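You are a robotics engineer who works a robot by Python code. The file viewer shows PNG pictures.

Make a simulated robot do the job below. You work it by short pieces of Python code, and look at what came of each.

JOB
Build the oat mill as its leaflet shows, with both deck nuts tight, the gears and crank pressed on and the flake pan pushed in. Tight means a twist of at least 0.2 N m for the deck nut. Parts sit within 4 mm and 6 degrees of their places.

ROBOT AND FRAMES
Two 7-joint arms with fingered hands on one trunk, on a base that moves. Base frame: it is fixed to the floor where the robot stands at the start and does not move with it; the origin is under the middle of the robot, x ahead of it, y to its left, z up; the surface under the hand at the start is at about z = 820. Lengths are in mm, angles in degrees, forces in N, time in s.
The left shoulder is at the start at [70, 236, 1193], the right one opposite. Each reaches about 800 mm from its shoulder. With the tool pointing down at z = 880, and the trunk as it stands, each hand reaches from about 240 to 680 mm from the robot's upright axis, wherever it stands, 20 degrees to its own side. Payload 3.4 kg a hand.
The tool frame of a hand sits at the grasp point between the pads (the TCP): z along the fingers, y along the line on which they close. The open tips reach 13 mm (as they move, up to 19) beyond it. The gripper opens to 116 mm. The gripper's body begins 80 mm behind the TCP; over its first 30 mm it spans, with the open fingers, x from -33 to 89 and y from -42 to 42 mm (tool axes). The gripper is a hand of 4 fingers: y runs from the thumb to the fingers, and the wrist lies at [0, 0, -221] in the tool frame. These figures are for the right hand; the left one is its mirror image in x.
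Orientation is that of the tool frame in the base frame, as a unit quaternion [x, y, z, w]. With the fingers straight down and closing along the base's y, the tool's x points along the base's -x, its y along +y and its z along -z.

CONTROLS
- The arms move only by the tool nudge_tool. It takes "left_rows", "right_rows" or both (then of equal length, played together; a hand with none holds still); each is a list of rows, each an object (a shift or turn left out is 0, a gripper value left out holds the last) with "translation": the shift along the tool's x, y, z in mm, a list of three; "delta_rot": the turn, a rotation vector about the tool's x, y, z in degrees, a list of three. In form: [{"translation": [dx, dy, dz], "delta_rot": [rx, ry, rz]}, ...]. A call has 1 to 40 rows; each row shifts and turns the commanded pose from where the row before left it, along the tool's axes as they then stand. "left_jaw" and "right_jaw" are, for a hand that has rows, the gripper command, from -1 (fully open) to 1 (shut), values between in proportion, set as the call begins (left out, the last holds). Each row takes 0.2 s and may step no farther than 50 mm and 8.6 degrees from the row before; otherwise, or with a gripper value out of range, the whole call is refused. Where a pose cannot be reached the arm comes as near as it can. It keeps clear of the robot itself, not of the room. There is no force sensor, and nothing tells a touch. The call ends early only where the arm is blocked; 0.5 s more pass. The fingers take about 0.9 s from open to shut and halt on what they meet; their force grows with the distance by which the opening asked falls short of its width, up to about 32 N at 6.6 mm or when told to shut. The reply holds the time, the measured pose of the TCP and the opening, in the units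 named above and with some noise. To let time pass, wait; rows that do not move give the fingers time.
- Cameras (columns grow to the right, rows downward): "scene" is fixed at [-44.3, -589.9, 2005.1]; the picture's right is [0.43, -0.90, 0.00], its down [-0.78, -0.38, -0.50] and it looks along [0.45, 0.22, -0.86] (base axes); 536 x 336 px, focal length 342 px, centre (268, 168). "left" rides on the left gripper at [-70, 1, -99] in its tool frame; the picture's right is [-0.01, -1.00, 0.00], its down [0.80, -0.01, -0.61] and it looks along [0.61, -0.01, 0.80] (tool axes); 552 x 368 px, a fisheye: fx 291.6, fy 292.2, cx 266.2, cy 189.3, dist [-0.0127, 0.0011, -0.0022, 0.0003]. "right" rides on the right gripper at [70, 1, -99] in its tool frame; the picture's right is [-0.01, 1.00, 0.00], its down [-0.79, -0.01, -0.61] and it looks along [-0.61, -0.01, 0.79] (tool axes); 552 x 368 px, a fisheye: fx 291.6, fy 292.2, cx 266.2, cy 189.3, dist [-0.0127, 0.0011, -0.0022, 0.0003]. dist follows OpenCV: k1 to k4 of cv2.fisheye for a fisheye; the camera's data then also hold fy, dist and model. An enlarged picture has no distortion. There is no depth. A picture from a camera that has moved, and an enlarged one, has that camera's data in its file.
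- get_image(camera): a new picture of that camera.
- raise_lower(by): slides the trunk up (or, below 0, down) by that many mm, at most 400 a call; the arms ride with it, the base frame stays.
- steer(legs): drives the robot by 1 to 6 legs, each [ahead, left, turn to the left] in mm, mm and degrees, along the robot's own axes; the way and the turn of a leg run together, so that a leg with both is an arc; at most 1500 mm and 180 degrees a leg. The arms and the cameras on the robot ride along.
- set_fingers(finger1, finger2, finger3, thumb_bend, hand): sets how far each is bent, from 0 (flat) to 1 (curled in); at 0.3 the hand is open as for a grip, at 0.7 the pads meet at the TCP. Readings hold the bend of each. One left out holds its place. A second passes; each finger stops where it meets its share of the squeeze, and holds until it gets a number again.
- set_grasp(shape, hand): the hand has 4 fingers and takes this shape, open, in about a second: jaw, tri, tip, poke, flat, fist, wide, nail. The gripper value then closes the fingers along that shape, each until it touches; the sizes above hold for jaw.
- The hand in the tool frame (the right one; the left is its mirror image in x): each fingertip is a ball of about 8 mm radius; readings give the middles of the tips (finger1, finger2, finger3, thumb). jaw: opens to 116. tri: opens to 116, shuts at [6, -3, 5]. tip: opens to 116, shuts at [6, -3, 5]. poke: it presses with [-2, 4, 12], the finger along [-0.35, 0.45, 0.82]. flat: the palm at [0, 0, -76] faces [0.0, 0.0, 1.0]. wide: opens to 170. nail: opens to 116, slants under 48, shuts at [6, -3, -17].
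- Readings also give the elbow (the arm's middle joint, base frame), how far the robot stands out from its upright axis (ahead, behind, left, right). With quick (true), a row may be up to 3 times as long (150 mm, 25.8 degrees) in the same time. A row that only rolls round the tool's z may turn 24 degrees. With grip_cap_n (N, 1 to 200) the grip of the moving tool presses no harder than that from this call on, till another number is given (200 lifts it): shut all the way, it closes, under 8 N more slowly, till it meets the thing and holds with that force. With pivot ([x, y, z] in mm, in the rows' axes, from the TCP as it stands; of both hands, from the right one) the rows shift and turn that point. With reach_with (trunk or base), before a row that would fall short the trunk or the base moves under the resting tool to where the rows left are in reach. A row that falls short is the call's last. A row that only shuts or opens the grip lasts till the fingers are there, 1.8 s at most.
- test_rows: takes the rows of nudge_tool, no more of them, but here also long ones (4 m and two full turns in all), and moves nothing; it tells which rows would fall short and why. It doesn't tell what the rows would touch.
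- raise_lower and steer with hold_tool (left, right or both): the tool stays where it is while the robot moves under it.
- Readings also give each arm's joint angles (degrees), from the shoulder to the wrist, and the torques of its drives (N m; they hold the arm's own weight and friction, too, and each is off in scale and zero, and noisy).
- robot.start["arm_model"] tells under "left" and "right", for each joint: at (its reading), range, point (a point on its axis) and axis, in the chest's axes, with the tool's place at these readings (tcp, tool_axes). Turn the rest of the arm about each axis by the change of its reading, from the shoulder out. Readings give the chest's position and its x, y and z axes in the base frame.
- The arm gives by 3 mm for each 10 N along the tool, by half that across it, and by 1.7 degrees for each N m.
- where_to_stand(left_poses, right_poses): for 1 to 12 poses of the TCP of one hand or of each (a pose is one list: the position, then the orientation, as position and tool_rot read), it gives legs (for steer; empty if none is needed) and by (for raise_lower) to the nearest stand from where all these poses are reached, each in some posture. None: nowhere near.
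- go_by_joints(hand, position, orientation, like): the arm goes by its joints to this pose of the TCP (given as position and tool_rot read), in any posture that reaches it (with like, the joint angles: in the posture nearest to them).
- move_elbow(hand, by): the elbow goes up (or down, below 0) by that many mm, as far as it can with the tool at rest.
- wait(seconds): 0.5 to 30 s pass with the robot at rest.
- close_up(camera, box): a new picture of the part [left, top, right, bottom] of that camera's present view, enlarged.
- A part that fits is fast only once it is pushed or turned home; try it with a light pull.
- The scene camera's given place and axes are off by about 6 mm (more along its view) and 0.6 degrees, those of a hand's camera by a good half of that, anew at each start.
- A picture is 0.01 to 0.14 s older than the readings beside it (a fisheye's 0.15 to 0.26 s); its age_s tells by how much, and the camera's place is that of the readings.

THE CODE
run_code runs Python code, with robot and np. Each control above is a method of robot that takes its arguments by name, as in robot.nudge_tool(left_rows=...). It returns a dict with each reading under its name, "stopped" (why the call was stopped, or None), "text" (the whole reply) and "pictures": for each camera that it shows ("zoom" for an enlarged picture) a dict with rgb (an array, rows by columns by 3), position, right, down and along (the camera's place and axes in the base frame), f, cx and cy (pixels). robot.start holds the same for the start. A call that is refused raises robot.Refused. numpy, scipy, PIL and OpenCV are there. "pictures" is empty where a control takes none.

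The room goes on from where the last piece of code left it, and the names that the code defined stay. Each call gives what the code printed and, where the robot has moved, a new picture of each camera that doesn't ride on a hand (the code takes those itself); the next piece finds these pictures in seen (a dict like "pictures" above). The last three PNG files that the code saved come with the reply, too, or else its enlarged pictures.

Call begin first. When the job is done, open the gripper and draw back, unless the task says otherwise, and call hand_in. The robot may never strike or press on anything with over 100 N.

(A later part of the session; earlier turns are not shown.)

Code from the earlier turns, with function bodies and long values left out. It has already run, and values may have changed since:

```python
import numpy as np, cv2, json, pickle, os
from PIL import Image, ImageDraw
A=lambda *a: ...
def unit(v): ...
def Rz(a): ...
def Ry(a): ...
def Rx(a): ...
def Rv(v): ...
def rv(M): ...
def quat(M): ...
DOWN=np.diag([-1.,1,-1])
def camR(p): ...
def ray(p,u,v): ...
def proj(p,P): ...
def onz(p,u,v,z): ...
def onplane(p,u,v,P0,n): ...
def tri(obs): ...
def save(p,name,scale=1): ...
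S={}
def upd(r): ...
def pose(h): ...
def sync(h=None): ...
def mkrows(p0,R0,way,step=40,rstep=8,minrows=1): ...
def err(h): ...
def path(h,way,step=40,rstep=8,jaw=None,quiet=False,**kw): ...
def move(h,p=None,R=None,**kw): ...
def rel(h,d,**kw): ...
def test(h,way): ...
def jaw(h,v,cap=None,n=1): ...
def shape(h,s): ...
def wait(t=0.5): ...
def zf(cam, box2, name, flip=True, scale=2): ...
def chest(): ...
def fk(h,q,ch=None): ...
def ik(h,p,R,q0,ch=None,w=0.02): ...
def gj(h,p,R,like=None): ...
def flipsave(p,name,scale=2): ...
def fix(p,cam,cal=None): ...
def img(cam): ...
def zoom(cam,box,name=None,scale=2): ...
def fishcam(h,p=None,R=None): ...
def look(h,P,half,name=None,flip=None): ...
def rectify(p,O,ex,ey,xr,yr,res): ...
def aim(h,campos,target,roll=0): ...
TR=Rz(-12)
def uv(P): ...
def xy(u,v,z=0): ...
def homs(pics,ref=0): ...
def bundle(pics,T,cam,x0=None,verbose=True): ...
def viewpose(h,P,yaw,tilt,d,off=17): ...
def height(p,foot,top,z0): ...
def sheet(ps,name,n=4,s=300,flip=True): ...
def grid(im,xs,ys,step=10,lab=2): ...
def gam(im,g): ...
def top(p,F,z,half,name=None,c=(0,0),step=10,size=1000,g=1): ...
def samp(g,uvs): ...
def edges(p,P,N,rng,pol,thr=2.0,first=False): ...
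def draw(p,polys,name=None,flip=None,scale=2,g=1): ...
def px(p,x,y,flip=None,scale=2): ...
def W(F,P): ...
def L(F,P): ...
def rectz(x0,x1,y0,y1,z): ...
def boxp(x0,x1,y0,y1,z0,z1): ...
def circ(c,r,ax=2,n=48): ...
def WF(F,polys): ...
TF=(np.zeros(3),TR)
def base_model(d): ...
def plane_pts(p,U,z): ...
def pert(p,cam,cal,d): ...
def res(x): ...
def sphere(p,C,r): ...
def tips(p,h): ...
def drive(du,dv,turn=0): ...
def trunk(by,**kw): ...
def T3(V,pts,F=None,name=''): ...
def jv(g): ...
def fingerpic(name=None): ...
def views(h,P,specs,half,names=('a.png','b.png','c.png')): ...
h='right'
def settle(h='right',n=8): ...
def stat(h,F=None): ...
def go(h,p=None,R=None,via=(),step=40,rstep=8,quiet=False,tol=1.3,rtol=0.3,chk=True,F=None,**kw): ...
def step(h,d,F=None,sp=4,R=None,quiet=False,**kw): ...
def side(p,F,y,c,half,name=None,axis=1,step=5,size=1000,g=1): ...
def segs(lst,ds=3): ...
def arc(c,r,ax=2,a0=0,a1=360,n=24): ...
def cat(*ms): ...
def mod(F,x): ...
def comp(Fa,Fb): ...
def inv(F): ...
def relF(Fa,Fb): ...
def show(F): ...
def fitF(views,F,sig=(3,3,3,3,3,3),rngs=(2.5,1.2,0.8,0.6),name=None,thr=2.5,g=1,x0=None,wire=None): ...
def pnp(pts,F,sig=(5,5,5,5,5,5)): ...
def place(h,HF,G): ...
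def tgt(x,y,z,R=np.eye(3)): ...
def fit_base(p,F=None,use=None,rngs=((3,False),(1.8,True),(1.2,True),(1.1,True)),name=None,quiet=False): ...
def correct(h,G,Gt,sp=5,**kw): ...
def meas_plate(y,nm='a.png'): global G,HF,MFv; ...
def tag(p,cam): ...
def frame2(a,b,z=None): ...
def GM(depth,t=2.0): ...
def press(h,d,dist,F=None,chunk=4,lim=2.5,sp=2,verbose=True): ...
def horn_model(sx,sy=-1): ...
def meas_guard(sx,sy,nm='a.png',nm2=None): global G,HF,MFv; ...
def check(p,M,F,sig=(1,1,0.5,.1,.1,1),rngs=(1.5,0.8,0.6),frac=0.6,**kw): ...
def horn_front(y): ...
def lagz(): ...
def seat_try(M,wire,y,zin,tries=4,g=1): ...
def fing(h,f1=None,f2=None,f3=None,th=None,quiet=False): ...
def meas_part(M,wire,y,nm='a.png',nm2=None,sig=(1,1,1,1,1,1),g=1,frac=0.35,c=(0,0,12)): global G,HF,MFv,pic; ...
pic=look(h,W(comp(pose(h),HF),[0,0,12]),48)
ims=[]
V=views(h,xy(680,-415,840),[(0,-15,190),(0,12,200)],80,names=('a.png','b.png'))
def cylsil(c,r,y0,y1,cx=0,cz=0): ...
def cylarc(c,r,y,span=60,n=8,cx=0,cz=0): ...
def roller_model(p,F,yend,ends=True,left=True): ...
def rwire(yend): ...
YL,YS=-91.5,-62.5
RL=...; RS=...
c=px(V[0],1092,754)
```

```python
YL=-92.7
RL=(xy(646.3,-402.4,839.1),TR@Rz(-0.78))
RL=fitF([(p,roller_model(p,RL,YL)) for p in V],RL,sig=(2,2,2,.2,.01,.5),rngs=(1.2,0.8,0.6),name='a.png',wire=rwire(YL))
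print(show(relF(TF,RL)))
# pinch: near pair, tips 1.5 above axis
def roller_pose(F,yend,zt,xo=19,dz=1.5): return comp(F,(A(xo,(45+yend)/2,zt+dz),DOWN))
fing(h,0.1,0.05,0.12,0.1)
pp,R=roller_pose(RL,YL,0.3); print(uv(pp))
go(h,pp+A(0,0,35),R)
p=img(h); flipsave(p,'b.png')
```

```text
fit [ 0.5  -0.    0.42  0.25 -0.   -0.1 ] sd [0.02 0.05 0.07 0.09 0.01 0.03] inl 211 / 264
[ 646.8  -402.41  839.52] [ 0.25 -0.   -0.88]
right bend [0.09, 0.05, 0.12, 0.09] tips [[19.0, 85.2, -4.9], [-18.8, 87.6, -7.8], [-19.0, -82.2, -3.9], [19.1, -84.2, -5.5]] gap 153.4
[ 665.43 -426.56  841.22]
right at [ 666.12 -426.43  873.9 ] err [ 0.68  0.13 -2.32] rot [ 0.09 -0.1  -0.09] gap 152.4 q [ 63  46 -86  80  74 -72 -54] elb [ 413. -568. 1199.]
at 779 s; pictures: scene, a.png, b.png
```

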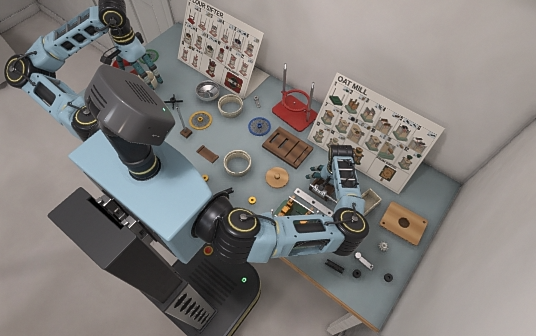

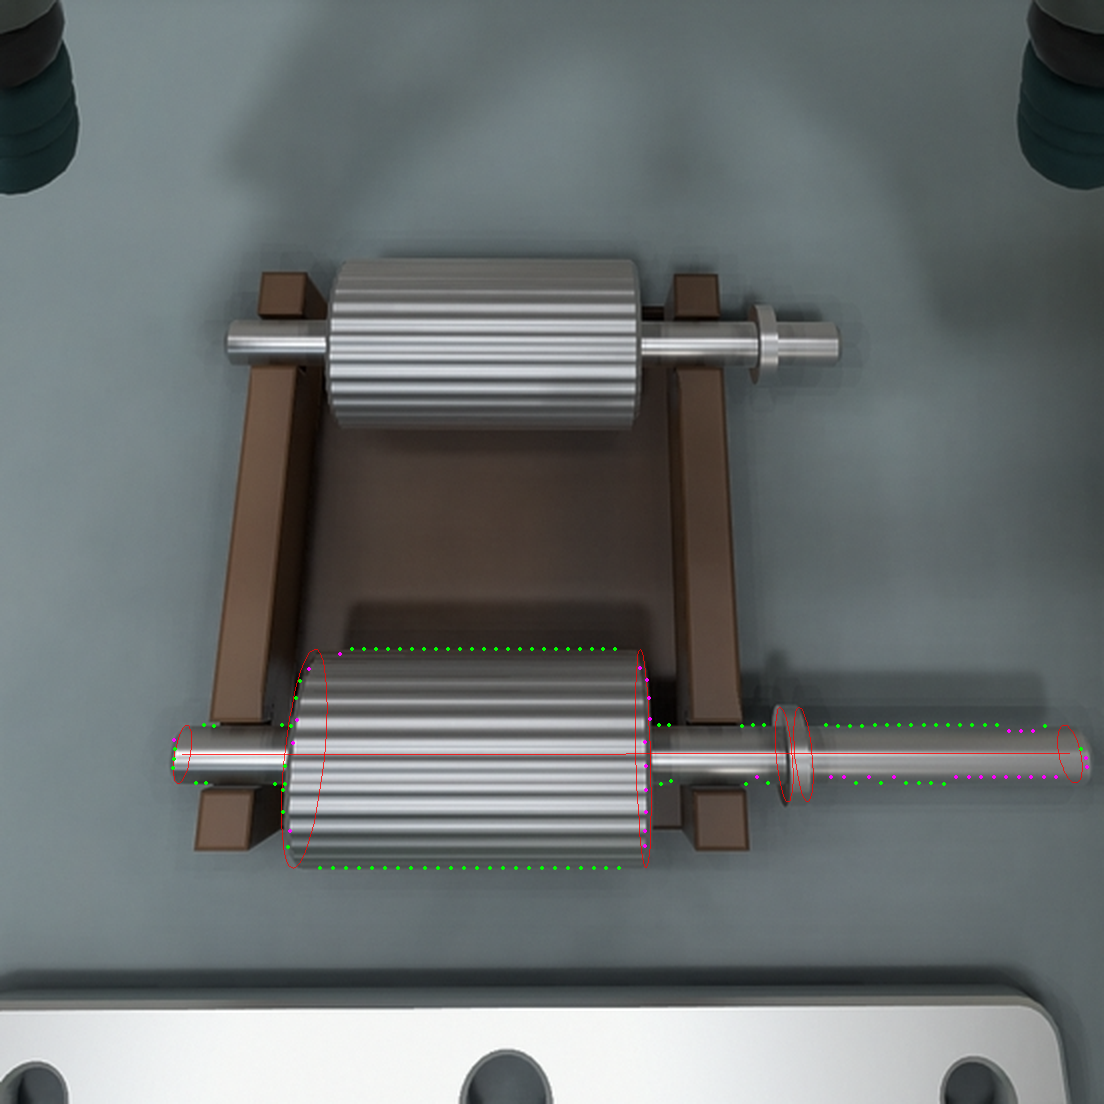

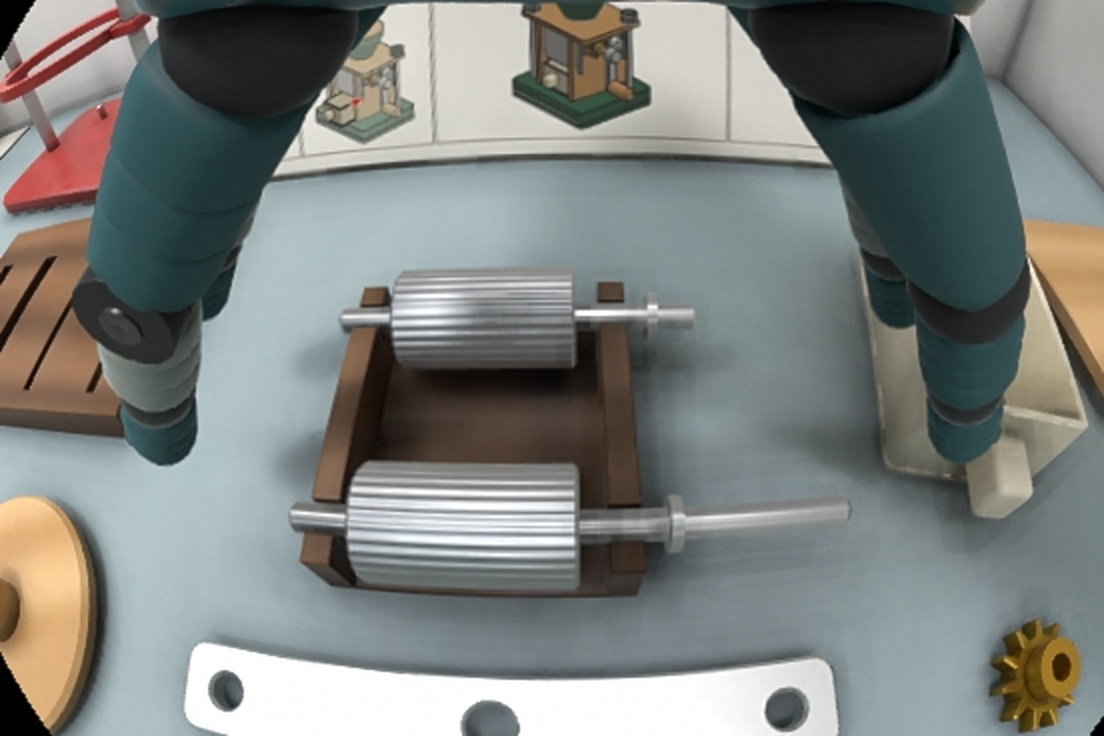

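```python
YL=-93.7
fing(h,0.12,0.08,0.16,0.12)
pp,R=roller_pose(RL,YL,0.0)
go(h,pp,R,step=10,tol=0.9)
p=look(h,W(RL,[0,-24,0]),110)
G=check(p,roller_model(p,RL,YL),RL,sig=(1,1,0.3,.2,.01,.5),rngs=(1.2,0.8,0.6),name='a.png',wire=rwire(YL),frac=0.4)
print('roller in tool',show(relF(p['tool'],G)), L(G,W(p['tool'],S['right_fingertips'])))
flipsave(img(h),'b.png')
```

```text
right bend [0.12, 0.07, 0.15, 0.17] tips [[18.6, 83.3, -3.4], [-19.0, 86.4, -6.5], [-18.7, -78.7, -1.9], [18.8, -82.6, -3.7]] gap 149.9
right at [ 665.31 -427.93  840.6 ] err [-0.11 -0.87 -0.32] rot [ 0.09 -0.1  -0.09] gap 149.9 q [ 61  43 -88  74  74 -67 -56] elb [ 416. -558. 1189.]
fit [ 0.49 -0.2   0.03  0.   -0.    0.15] sd [0.06 0.06 0.11 0.11 0.01 0.07] inl 122 / 132
roller in tool [18.85 24.69  1.61] [  -0.45 -179.93    0.05] [[  -0.17   56.72    5.58]
 [  38.15   61.53    8.12]
 [  37.02 -103.57    3.62]
 [  -0.5  -107.28    5.37]]
at 784 s; pictures: scene, a.png, b.png
```

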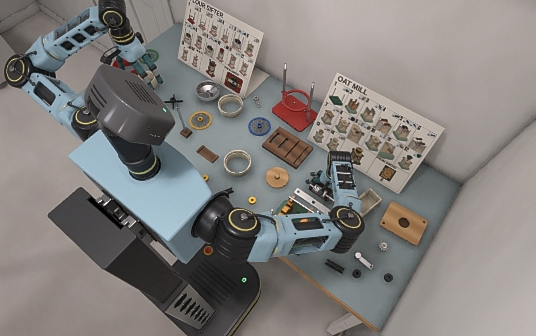

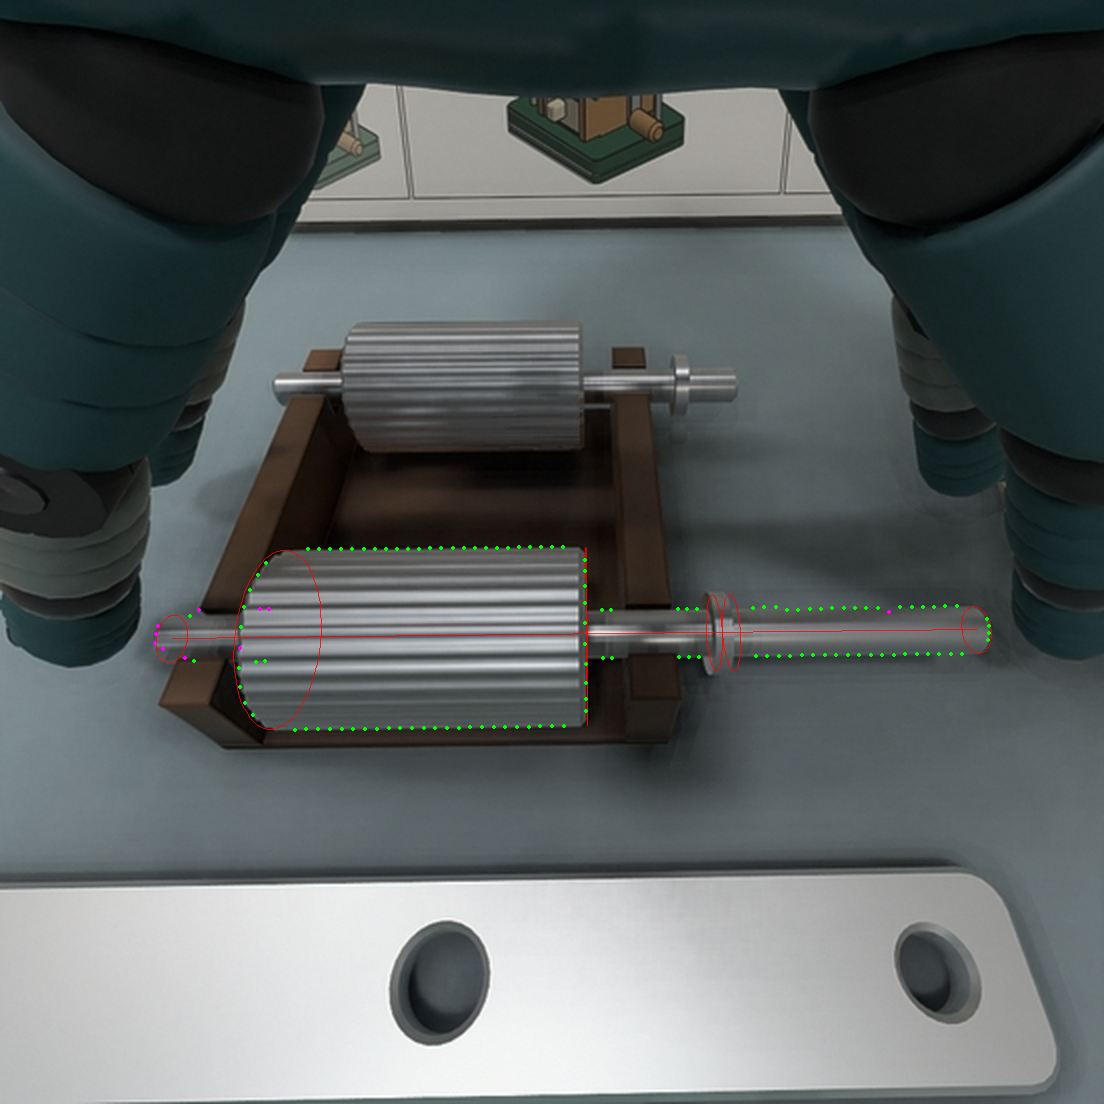

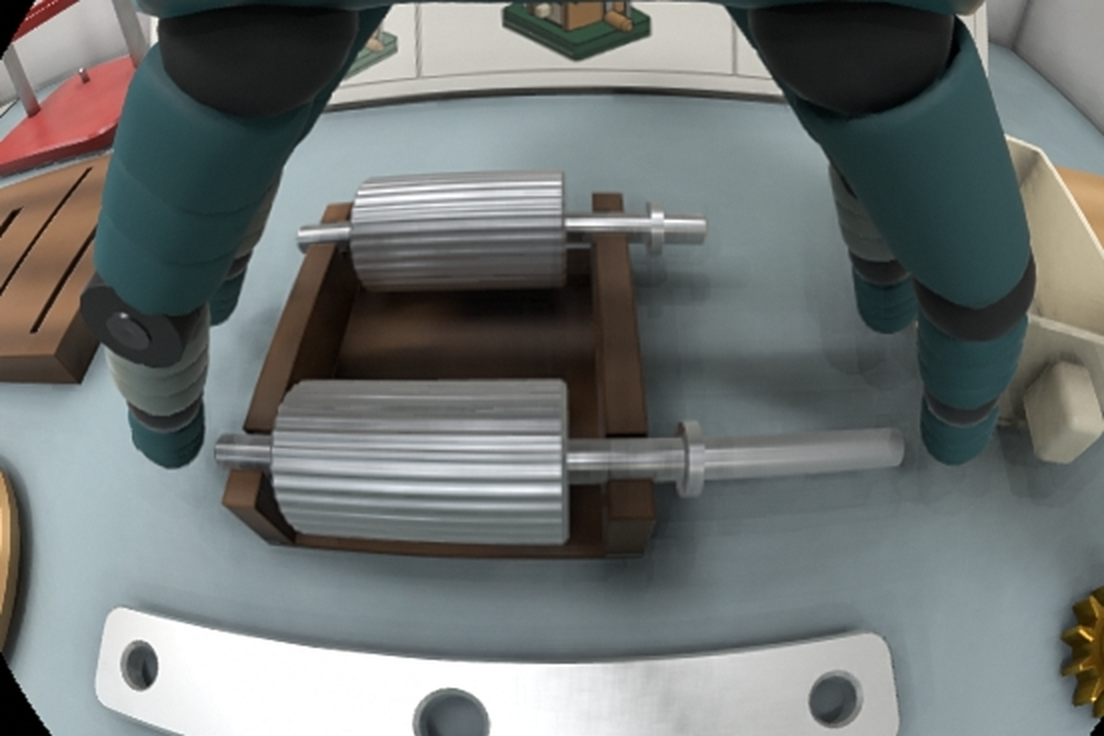

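```python
HF=relF(p['tool'],G); YE=YL
def meas_roller(nm='a.png',sig=(1,1,1,.7,.01,.7),left=True,frac=0.4):
    global G,HF,pic
    F0=comp(pose(h),HF); pic=look(h,W(F0,[0,(45+YE)/2,0]),110); F0=comp(pic['tool'],HF)
    G=check(pic,roller_model(pic,F0,YE,left=left),F0,sig=sig,rngs=(1.2,0.8,0.6),name=nm,wire=rwire(YE),frac=frac); HF=relF(pic['tool'],G)
    print('t',S['clock'],'ends in tool',W(HF,[[0,45,0],[0,YE,0]]).ravel(),'tips',np.ravel(S['right_fingertips']))
fing(h,0.25,None,None,0.25); wait(0.5); meas_roller()
step(h,[0,0,4],sp=2); meas_roller(); print(show(relF(RL,G)))
wait(4); meas_roller('b.png'); print(show(relF(RL,G)))
```

```text
right bend [0.18, 0.07, 0.15, 0.2] tips [[18.9, 77.0, -0.5], [-19.0, 86.4, -6.5], [-18.7, -78.7, -1.9], [19.0, -74.0, 1.0]] gap 136.9
fit [-0.03  0.83 -1.41  0.3   0.    0.11] sd [0.07 0.07 0.12 0.16 0.01 0.08] inl 122 / 132
t 785.4 ends in tool [ 19.19  70.52   2.76  18.24 -68.18   3.56] tips [ 18.9  77.   -0.5 -19.   86.4  -6.5 -18.7 -78.7  -1.9  19.  -75.2   0.8]
right at [ 665.8  -428.33  845.3 ] err [ 0.38 -1.28  0.38] rot [ 0.11 -0.08 -0.22] gap 134.1
fit [ 2.4   1.81 -3.31  0.73  0.    0.33] sd [0.1  0.09 0.21 0.2  0.01 0.1 ] inl 67 / 132
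t 786.6 ends in tool [ 17.07  72.35   5.49  15.32 -66.31   8.06] tips [ 19.1  76.5   0.1 -19.   86.4  -6.5 -18.7 -78.7  -1.9  19.5 -71.3   2.5]
[ 3.62  1.38 -0.08] [1.16 0.06 0.48]
fit [ 0.33  0.23 -0.82  0.06  0.    0.09] sd [0.08 0.09 0.17 0.17 0.01 0.09] inl 70 / 132
t 790.6 ends in tool [ 16.81  72.6    6.26  14.86 -66.06   8.97] tips [ 19.1  76.5   0.1 -19.   86.4  -6.5 -18.7 -78.7  -1.9  19.5 -71.3   2.5]
[ 3.94  1.73 -0.9 ] [1.22 0.06 0.54]
at 791 s; pictures: scene, a.png, b.png
```

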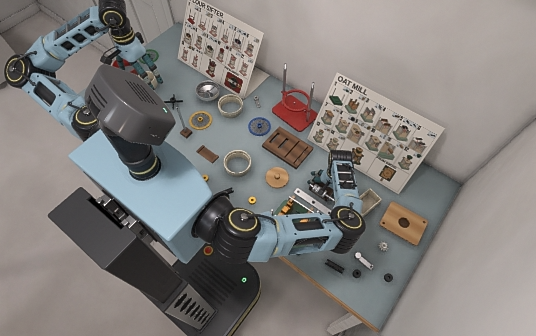

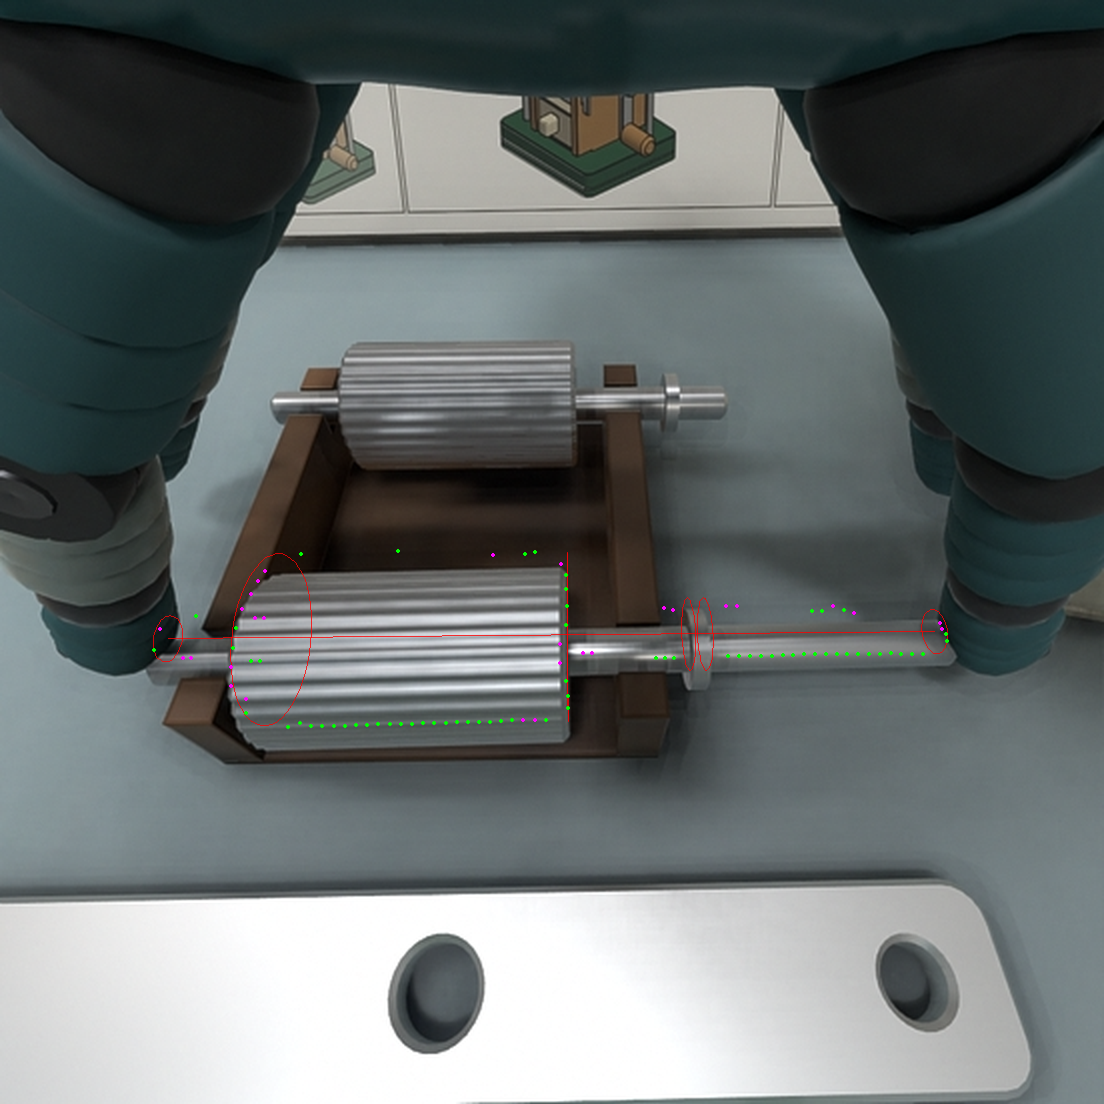

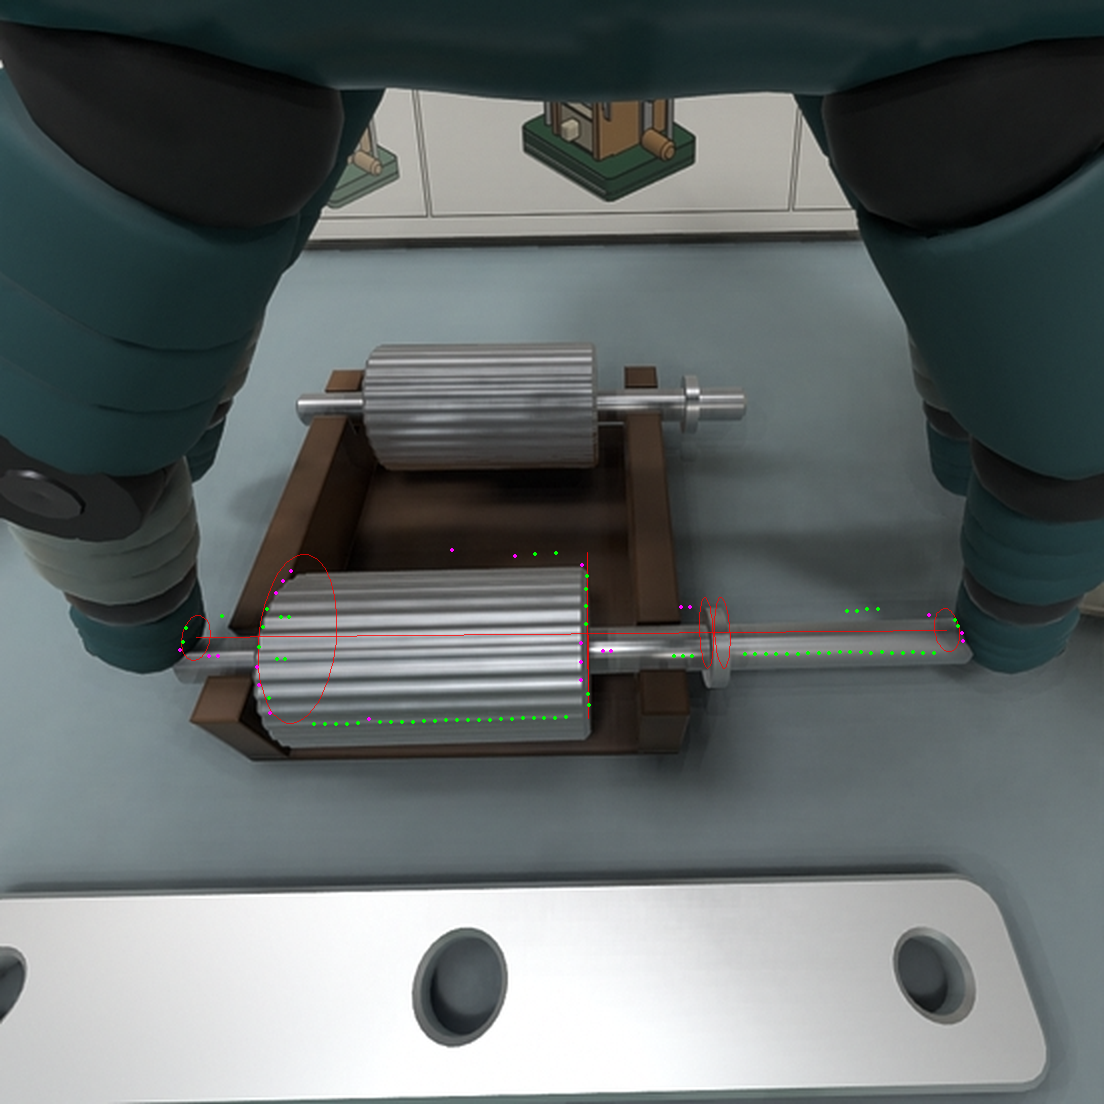

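```python
fing(h,0.12,None,None,0.12); wait(0.5)
step(h,[0,1.5,-7.5],sp=3)
HF=relF(pose(h),RL); meas_roller(sig=(1,2,.3,.2,.01,.5)); print(show(relF(RL,G))); RL=G
fing(h,0.32,None,None,0.30); wait(1); meas_roller(); print(show(relF(RL,G)))
step(h,[0,0,4],sp=2)
p=look(h,W(RL,[0,-24,0]),110); draw(p,WF(comp(p['tool'],HF),rwire(YE)),'b.png'); print(S['right_fingertips'])
```

```text
right bend [0.12, 0.07, 0.15, 0.0] tips [[19.5, 82.6, -4.0], [-19.0, 86.4, -6.5], [-18.7, -78.7, -1.9], [18.8, -83.1, -4.9]] gap 150.2
right at [ 665.54 -427.57  838.2 ] err [ 0.12 -2.01  0.78] rot [-0.12 -0.1  -0.09] gap 149.2
fit [-0.38  1.32 -0.13  0.17  0.    0.97] sd [0.06 0.06 0.11 0.11 0.01 0.07] inl 123 / 132
t 794.2 ends in tool [ 20.38  71.15  -1.4   17.81 -67.53  -0.7 ] tips [ 19.5  82.6  -4.  -19.   86.4  -6.5 -18.7 -78.7  -1.9  18.9 -82.2  -2.7]
[-0.23  1.08  0.01] [0.13 0.03 0.87]
right bend [0.16, 0.07, 0.15, 0.24] tips [[18.8, 79.3, -2.6], [-19.0, 86.4, -6.5], [-18.7, -78.7, -1.9], [19.5, -72.5, 1.8]] gap 135.7
fit [ 1.64 -0.74 -0.69  0.27  0.   -0.27] sd [0.16 0.15 0.35 0.36 0.01 0.21] inl 57 / 132
t 796.4 ends in tool [ 18.51  70.44  -0.92  16.61 -68.24   0.44] tips [ 18.8  79.3  -2.6 -19.   86.4  -6.5 -18.7 -78.7  -1.9  19.5 -72.5   1.8]
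[ 4.05 -2.13  2.38] [ 0.17  0.13 -0.7 ]
right at [ 667.69 -429.98  842.8 ] err [ 2.27 -4.42  1.38] rot [-0.01 -0.09 -0.79] gap 133.5
[[18.4, 77.1, -1.3], [-19.0, 86.4, -6.5], [-18.7, -78.7, -1.9], [18.6, -71.2, 2.8]]
at 798 s; pictures: scene, a.png, b.png
```

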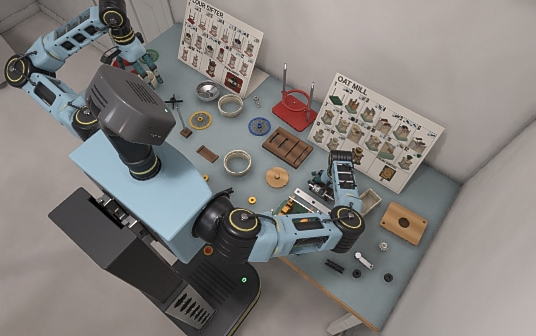

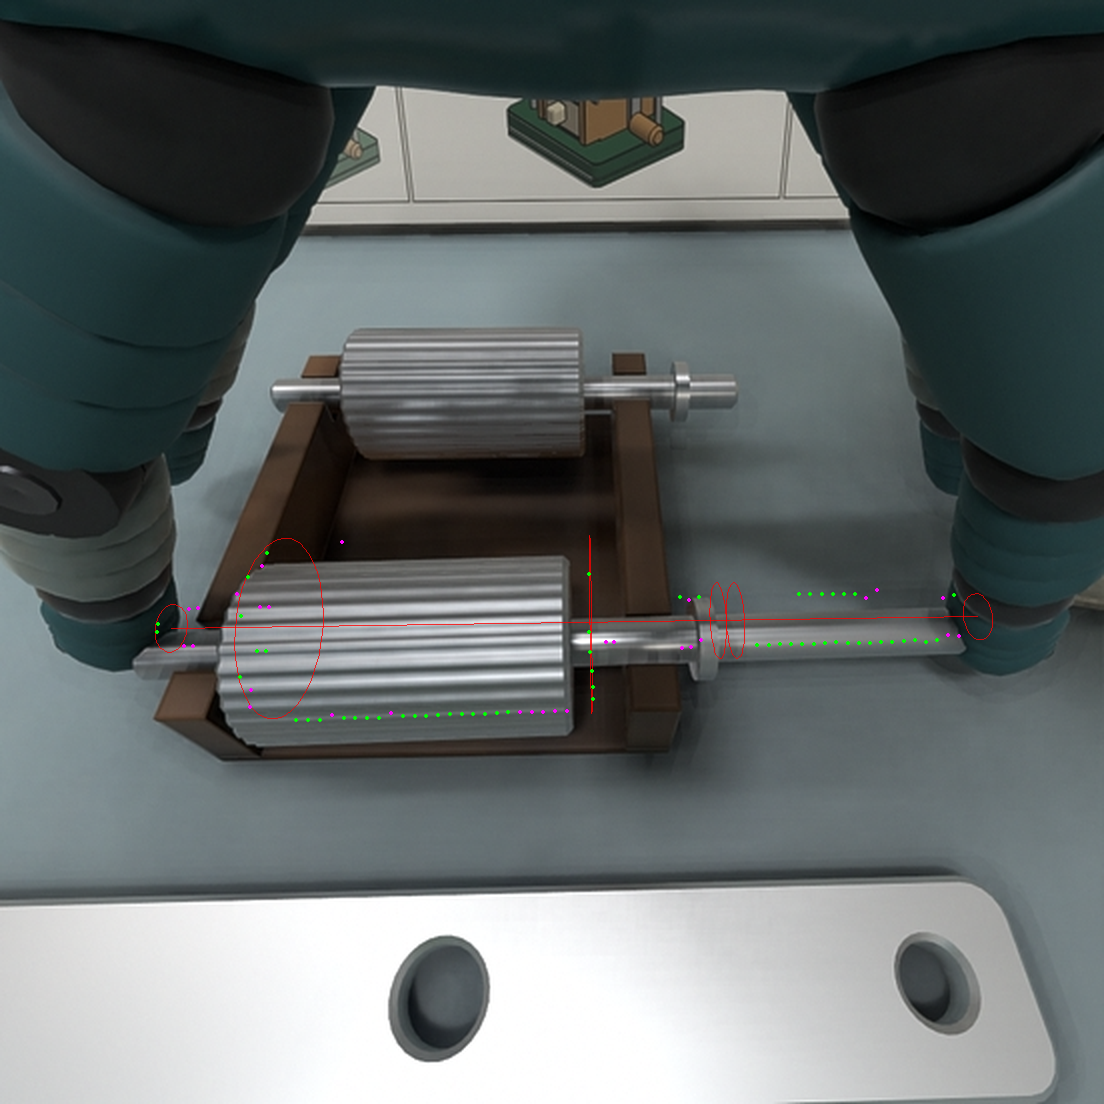

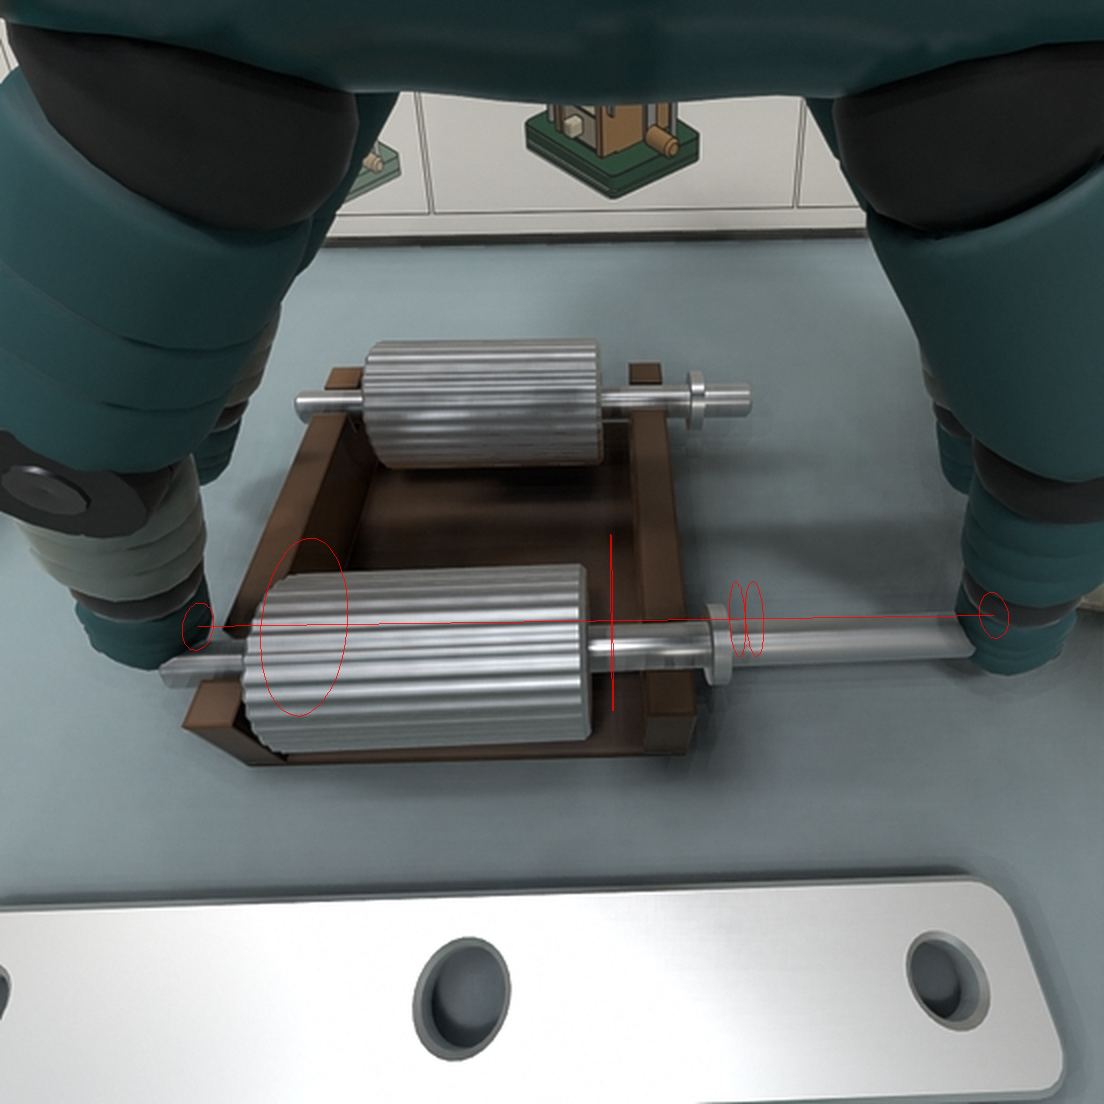

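```python
fing(h,0.12,None,None,0.12); wait(0.5); stat(h)
step(h,[0,0,40],sp=10)
shape(h,'jaw')
V=views(h,xy(680,-415,840),[(0,-15,190),(0,20,190)],85,names=('a.png','b.png'))
c=L(TF,RL[0]); print(c)
print('left end',uv(onz(*px(V[0],171,754),843)))
T3(V,{0:(200,850),1:(165,808)})
```

```text
right bend [0.1, 0.07, 0.15, 0.04] tips [[18.9, 83.9, -5.3], [-19.0, 86.4, -6.5], [-18.7, -78.7, -1.9], [19.0, -84.1, -4.4]] gap 152.5
right at [ 666.66 -427.54  841.9 ] err [ 1.24 -1.98  0.48] rot [-0.02  0.03 -0.21] gap 150.1
right at [ 665.47 -426.26  881.  ] err [ 0.04 -0.7  -0.42] rot [-0.02  0.03 -0.21] gap 149.6
right at [ 702.25 -416.09  914.7 ] err [-0.95 -1.35 -0.62] rot [-0.1  -0.2  -0.03] gap 115.8 q [ 71  26 -84  45  84 -90 -72] elb [ 470. -486. 1210.]
right at [ 656.2  -414.42  915.1 ] err [0.39 0.31 0.09] rot [0.21 0.07 0.27] gap 115.8 q [ 63  60 -88 107  53 -61 -35] elb [ 368. -614. 1222.]
[ 646.59 -401.33  839.53]
left end [ 648.68 -350.24  843.  ]
 [ 635.32 -359.05  843.11] res [2.01 2.01]
at 809 s; pictures: scene, a.png, b.png
```

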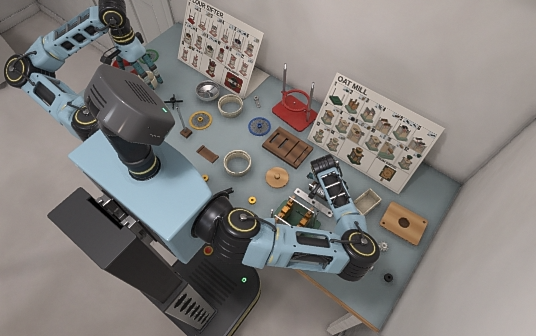

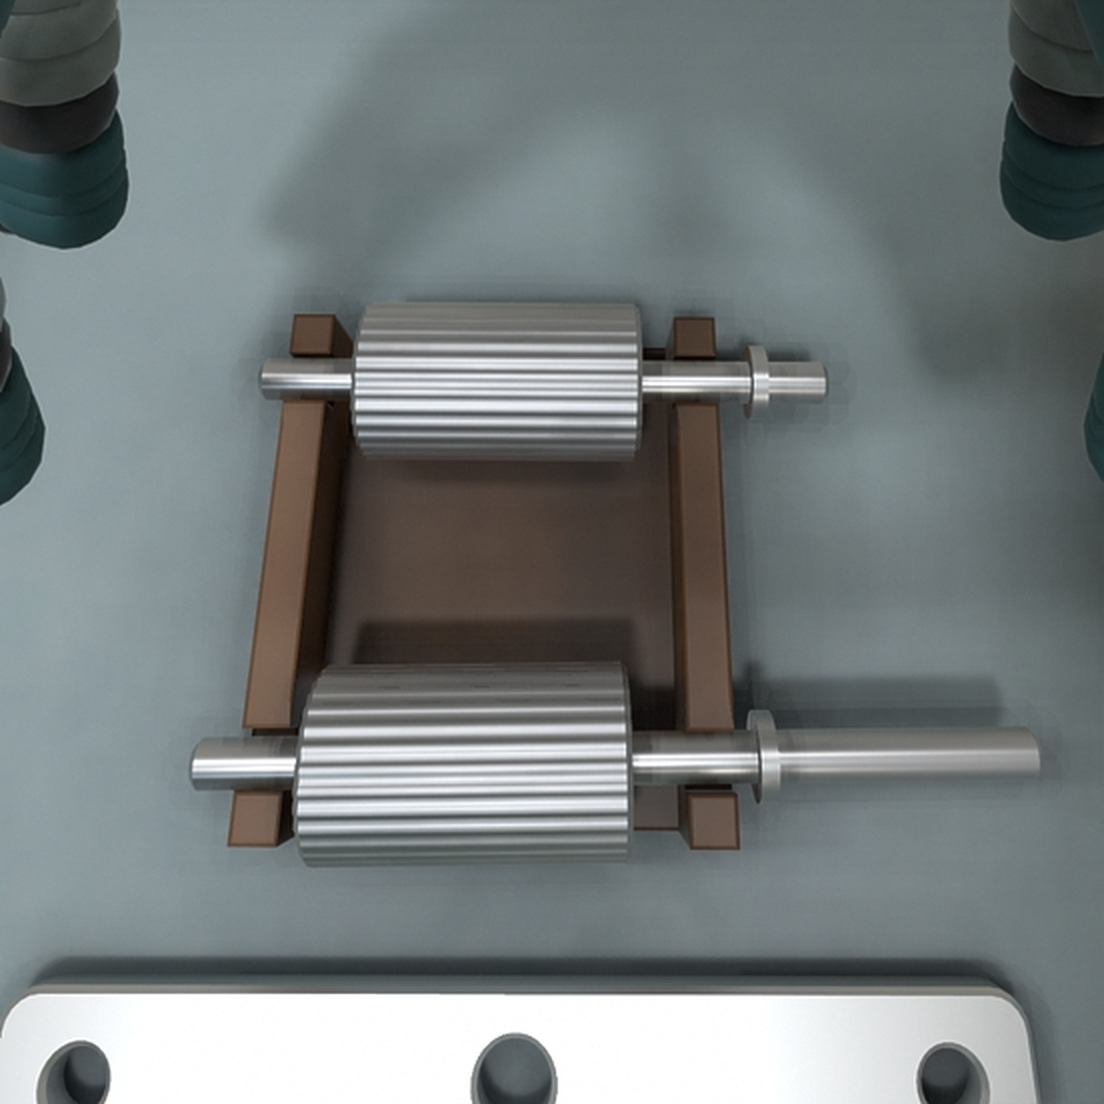

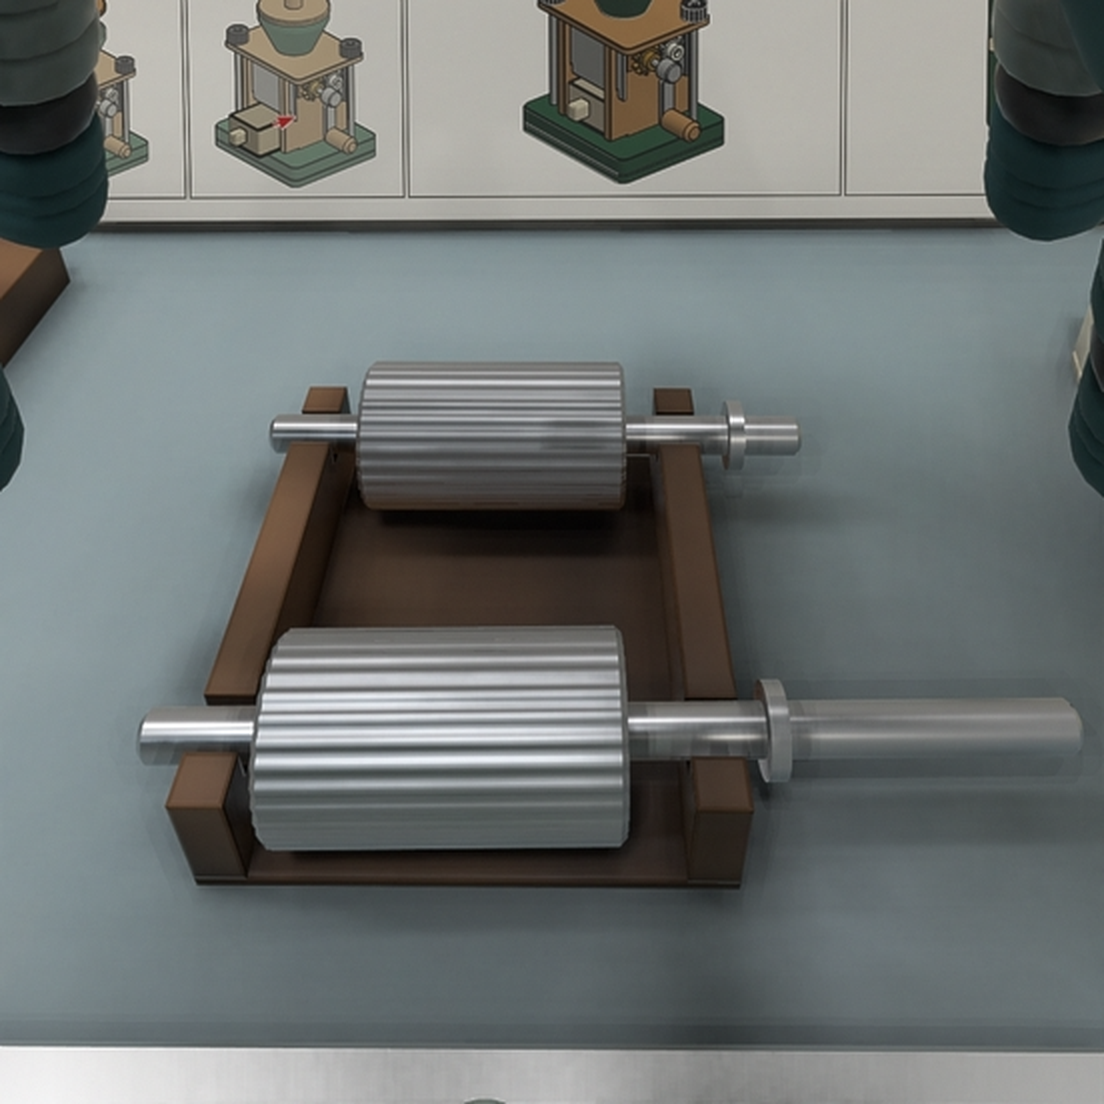

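```python
RL=(xy(646.6,-399.3,839.5),TR@Rz(-0.1))
RL=fitF([(p,roller_model(p,RL,YL)) for p in V],RL,sig=(2,2,.5,.1,.01,.5),rngs=(1.2,0.8,0.6),name='a.png',wire=rwire(YL))
print(show(relF(TF,RL)))
fing(h,0.1,0.48,0.48,0.1)
pp,R=comp(RL,(A(-19,0,17),DOWN))
go(h,pp+A(0,0,25),R); print(S['right_fingertips'])
go(h,pp,R,step=8,tol=0.8)
def meas_roller(nm='a.png',sig=(1,1,1,.7,.01,.7),left=True,frac=0.4,half=85,yc=-15,rngs=(1.2,0.8,0.6)):
    global G,HF,pic
    F0=comp(pose(h),HF); pic=look(h,W(F0,[0,yc,0]),half); F0=comp(pic['tool'],HF)
    G=check(pic,roller_model(pic,F0,YE,left=left),F0,sig=sig,rngs=rngs,name=nm,wire=rwire(YE),frac=frac); HF=relF(pic['tool'],G)
    print('t',S['clock'],'faces in tool',W(HF,[[0,26,0],[0,-26,0]]).ravel(),'tips',np.ravel(S['right_fingertips'])[3:9])
HF=relF(pose(h),RL); meas_roller('b.png',sig=(1,1,.3,.2,.01,.5))
```

```text
fit [ 0.8   0.03  0.98 -0.    0.    0.3 ] sd [0.03 0.05 0.06 0.06 0.01 0.04] inl 215 / 264
[ 647.4  -399.27  840.48] [-0.   0.   0.2]
right bend [0.1, 0.45, 0.47, 0.1] tips [[19.8, 84.1, -5.8], [-19.1, 44.0, 5.1], [-18.9, -41.4, 4.9], [19.6, -83.1, -4.4]] gap 153.1
right at [ 629.   -399.45  882.8 ] err [ 0.6  -0.12  0.32] rot [ 0.12 -0.01 -0.13] gap 153.1 q [ 63  50 -88  92  72 -72 -46] elb [ 401. -584. 1206.]
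[[19.8, 84.1, -5.8], [-18.7, 40.6, 5.0], [-19.2, -39.4, 5.8], [19.6, -83.1, -4.4]]
right at [ 628.42 -400.6   857.9 ] err [ 0.02 -1.26  0.42] rot [ 0.12 -0.01 -0.13] gap 153.1 q [ 61  48 -89  89  70 -70 -46] elb [ 405. -575. 1195.]
fit [ 0.31 -1.16 -0.76  0.23  0.    0.1 ] sd [0.1  0.06 0.12 0.11 0.01 0.09] inl 121 / 132
t 816.3 faces in tool [-19.18  26.11  18.12 -19.39 -25.89  18.22] tips [-18.7  40.6   5.  -19.2 -39.4   5.8]
at 816 s; pictures: scene, a.png, b.png
```

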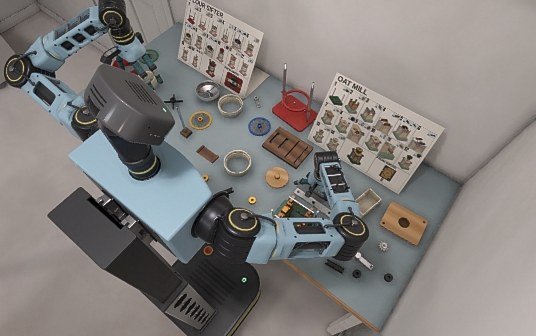

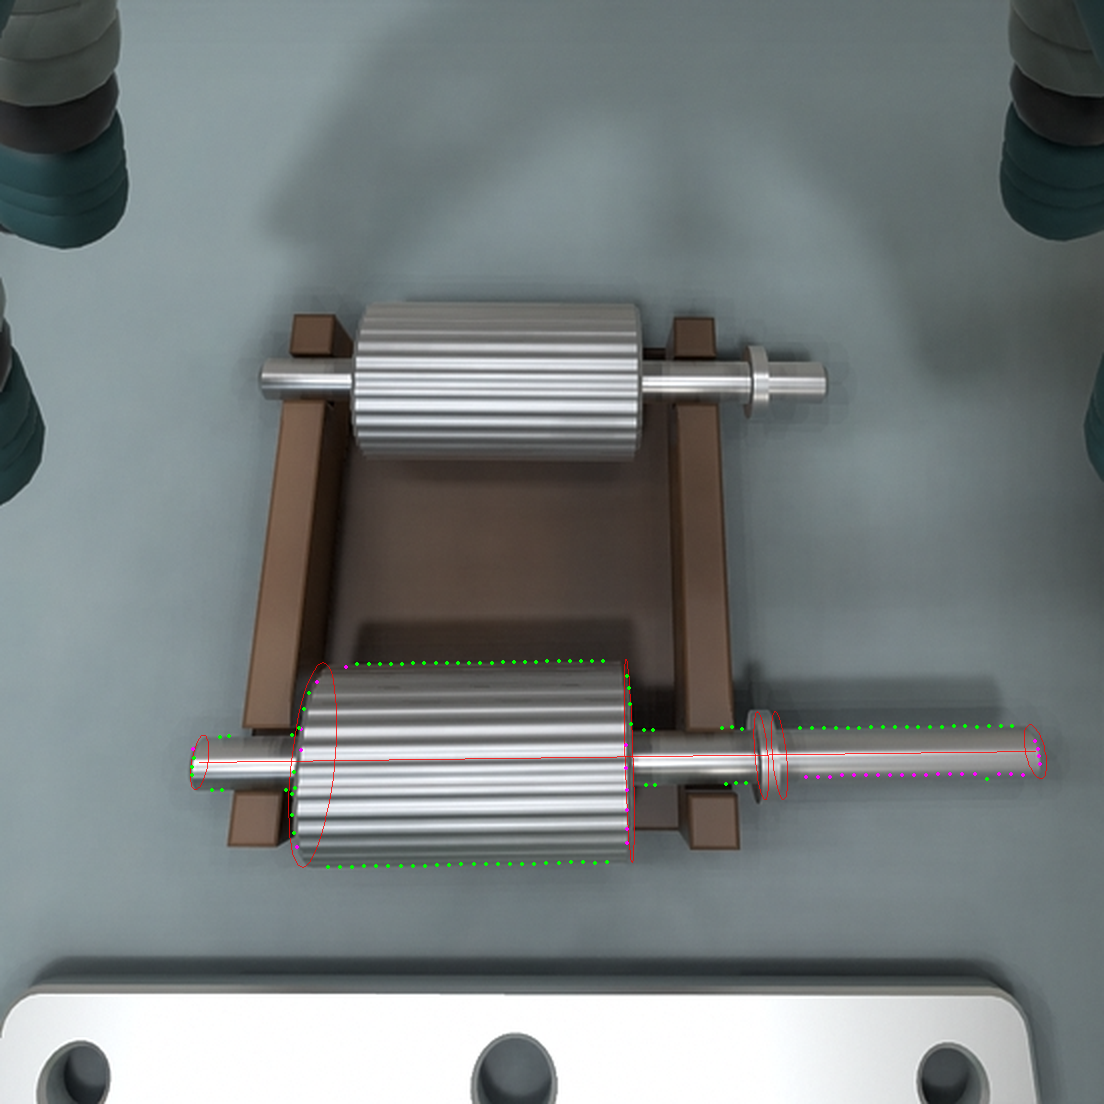

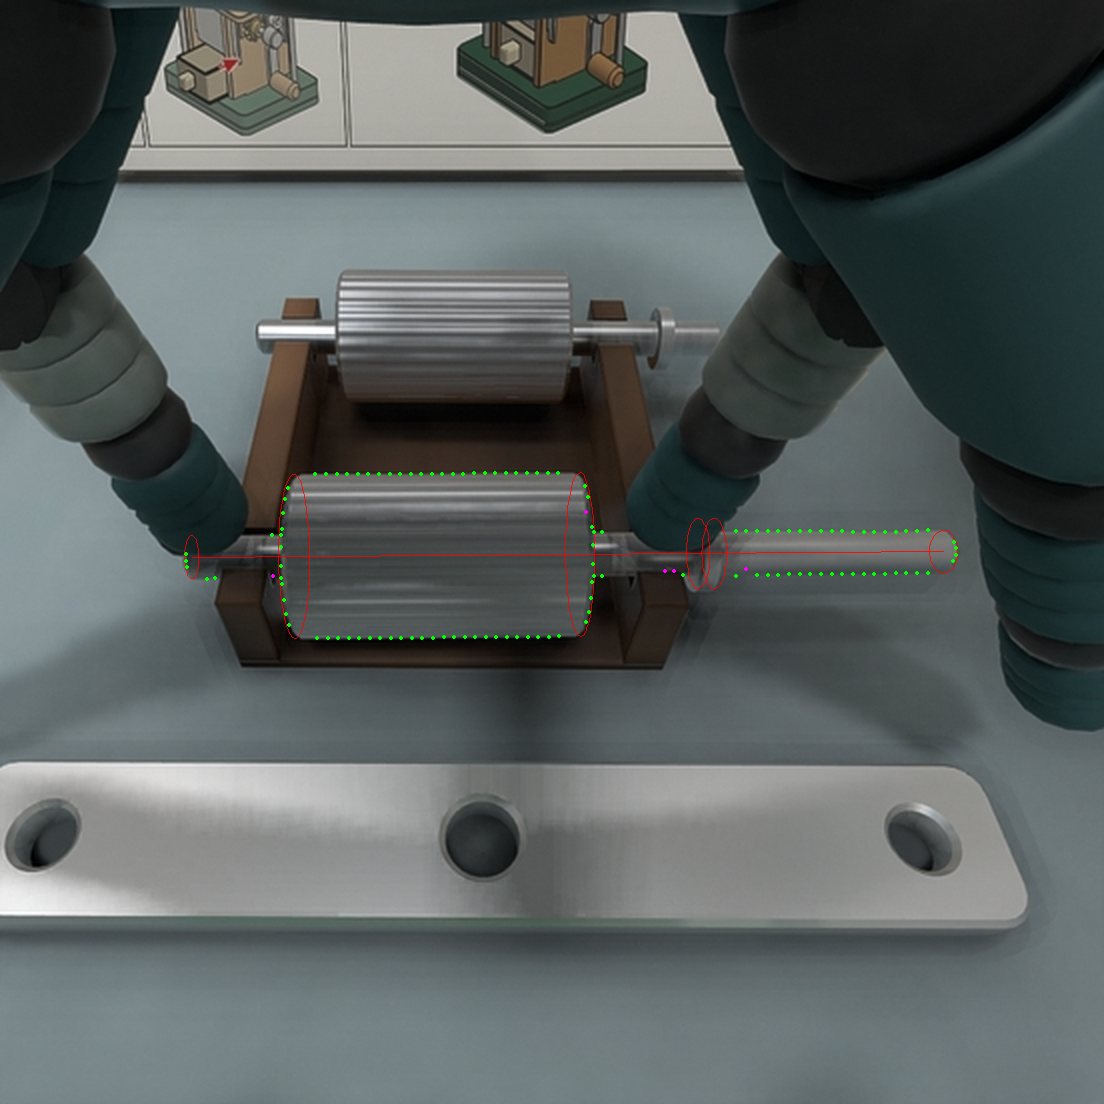

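```python
step(h,[0,0,-2.2],sp=1)
HF=relF(pose(h),G); meas_roller(sig=(1,1,.5,.2,.01,.5)); RL=G
fing(h,None,0.62,0.62,None); wait(1); meas_roller(); print(show(relF(RL,G)))
step(h,[0,0,5],sp=2)
p=look(h,W(RL,[0,-15,0]),85); draw(p,WF(comp(p['tool'],HF),rwire(YE)),'b.png'); print(S['right_fingertips'])
```

```text
right at [ 628.09 -399.54  856.8 ] err [-0.3  -0.21  1.52] rot [ 0.01 -0.11 -0.13] gap 153.1
fit [ 0.04 -0.43 -0.27 -0.02  0.   -0.05] sd [0.11 0.06 0.14 0.11 0.01 0.09] inl 117 / 132
t 818.0 faces in tool [-19.58  25.42  17.02 -19.8  -26.58  17.13] tips [-18.7  40.6   5.  -19.2 -39.4   5.8]
right bend [0.1, 0.53, 0.52, 0.1] tips [[19.8, 84.1, -5.8], [-19.0, 33.8, 5.4], [-18.9, -32.9, 5.7], [19.6, -83.1, -4.4]] gap 153.1
fit [-0.38 -0.   -1.6   0.14  0.    0.12] sd [0.12 0.07 0.15 0.13 0.01 0.11] inl 114 / 132
t 819.9 faces in tool [-19.14  25.42  18.56 -19.47 -26.58  18.8 ] tips [-18.4  33.8   5.1 -19.  -34.1   5.6]
[-0.64 -1.55 -0.81] [ 0.22 -0.1   0.09]
right at [ 627.22 -398.81  861.1 ] err [-1.17  0.53  0.82] rot [ 0.1   0.13 -0.13] gap 153.1
[[19.8, 84.1, -5.8], [-18.8, 31.5, 7.5], [-18.2, -32.2, 7.2], [19.6, -83.1, -4.4]]
at 822 s; pictures: scene, a.png, b.png
```

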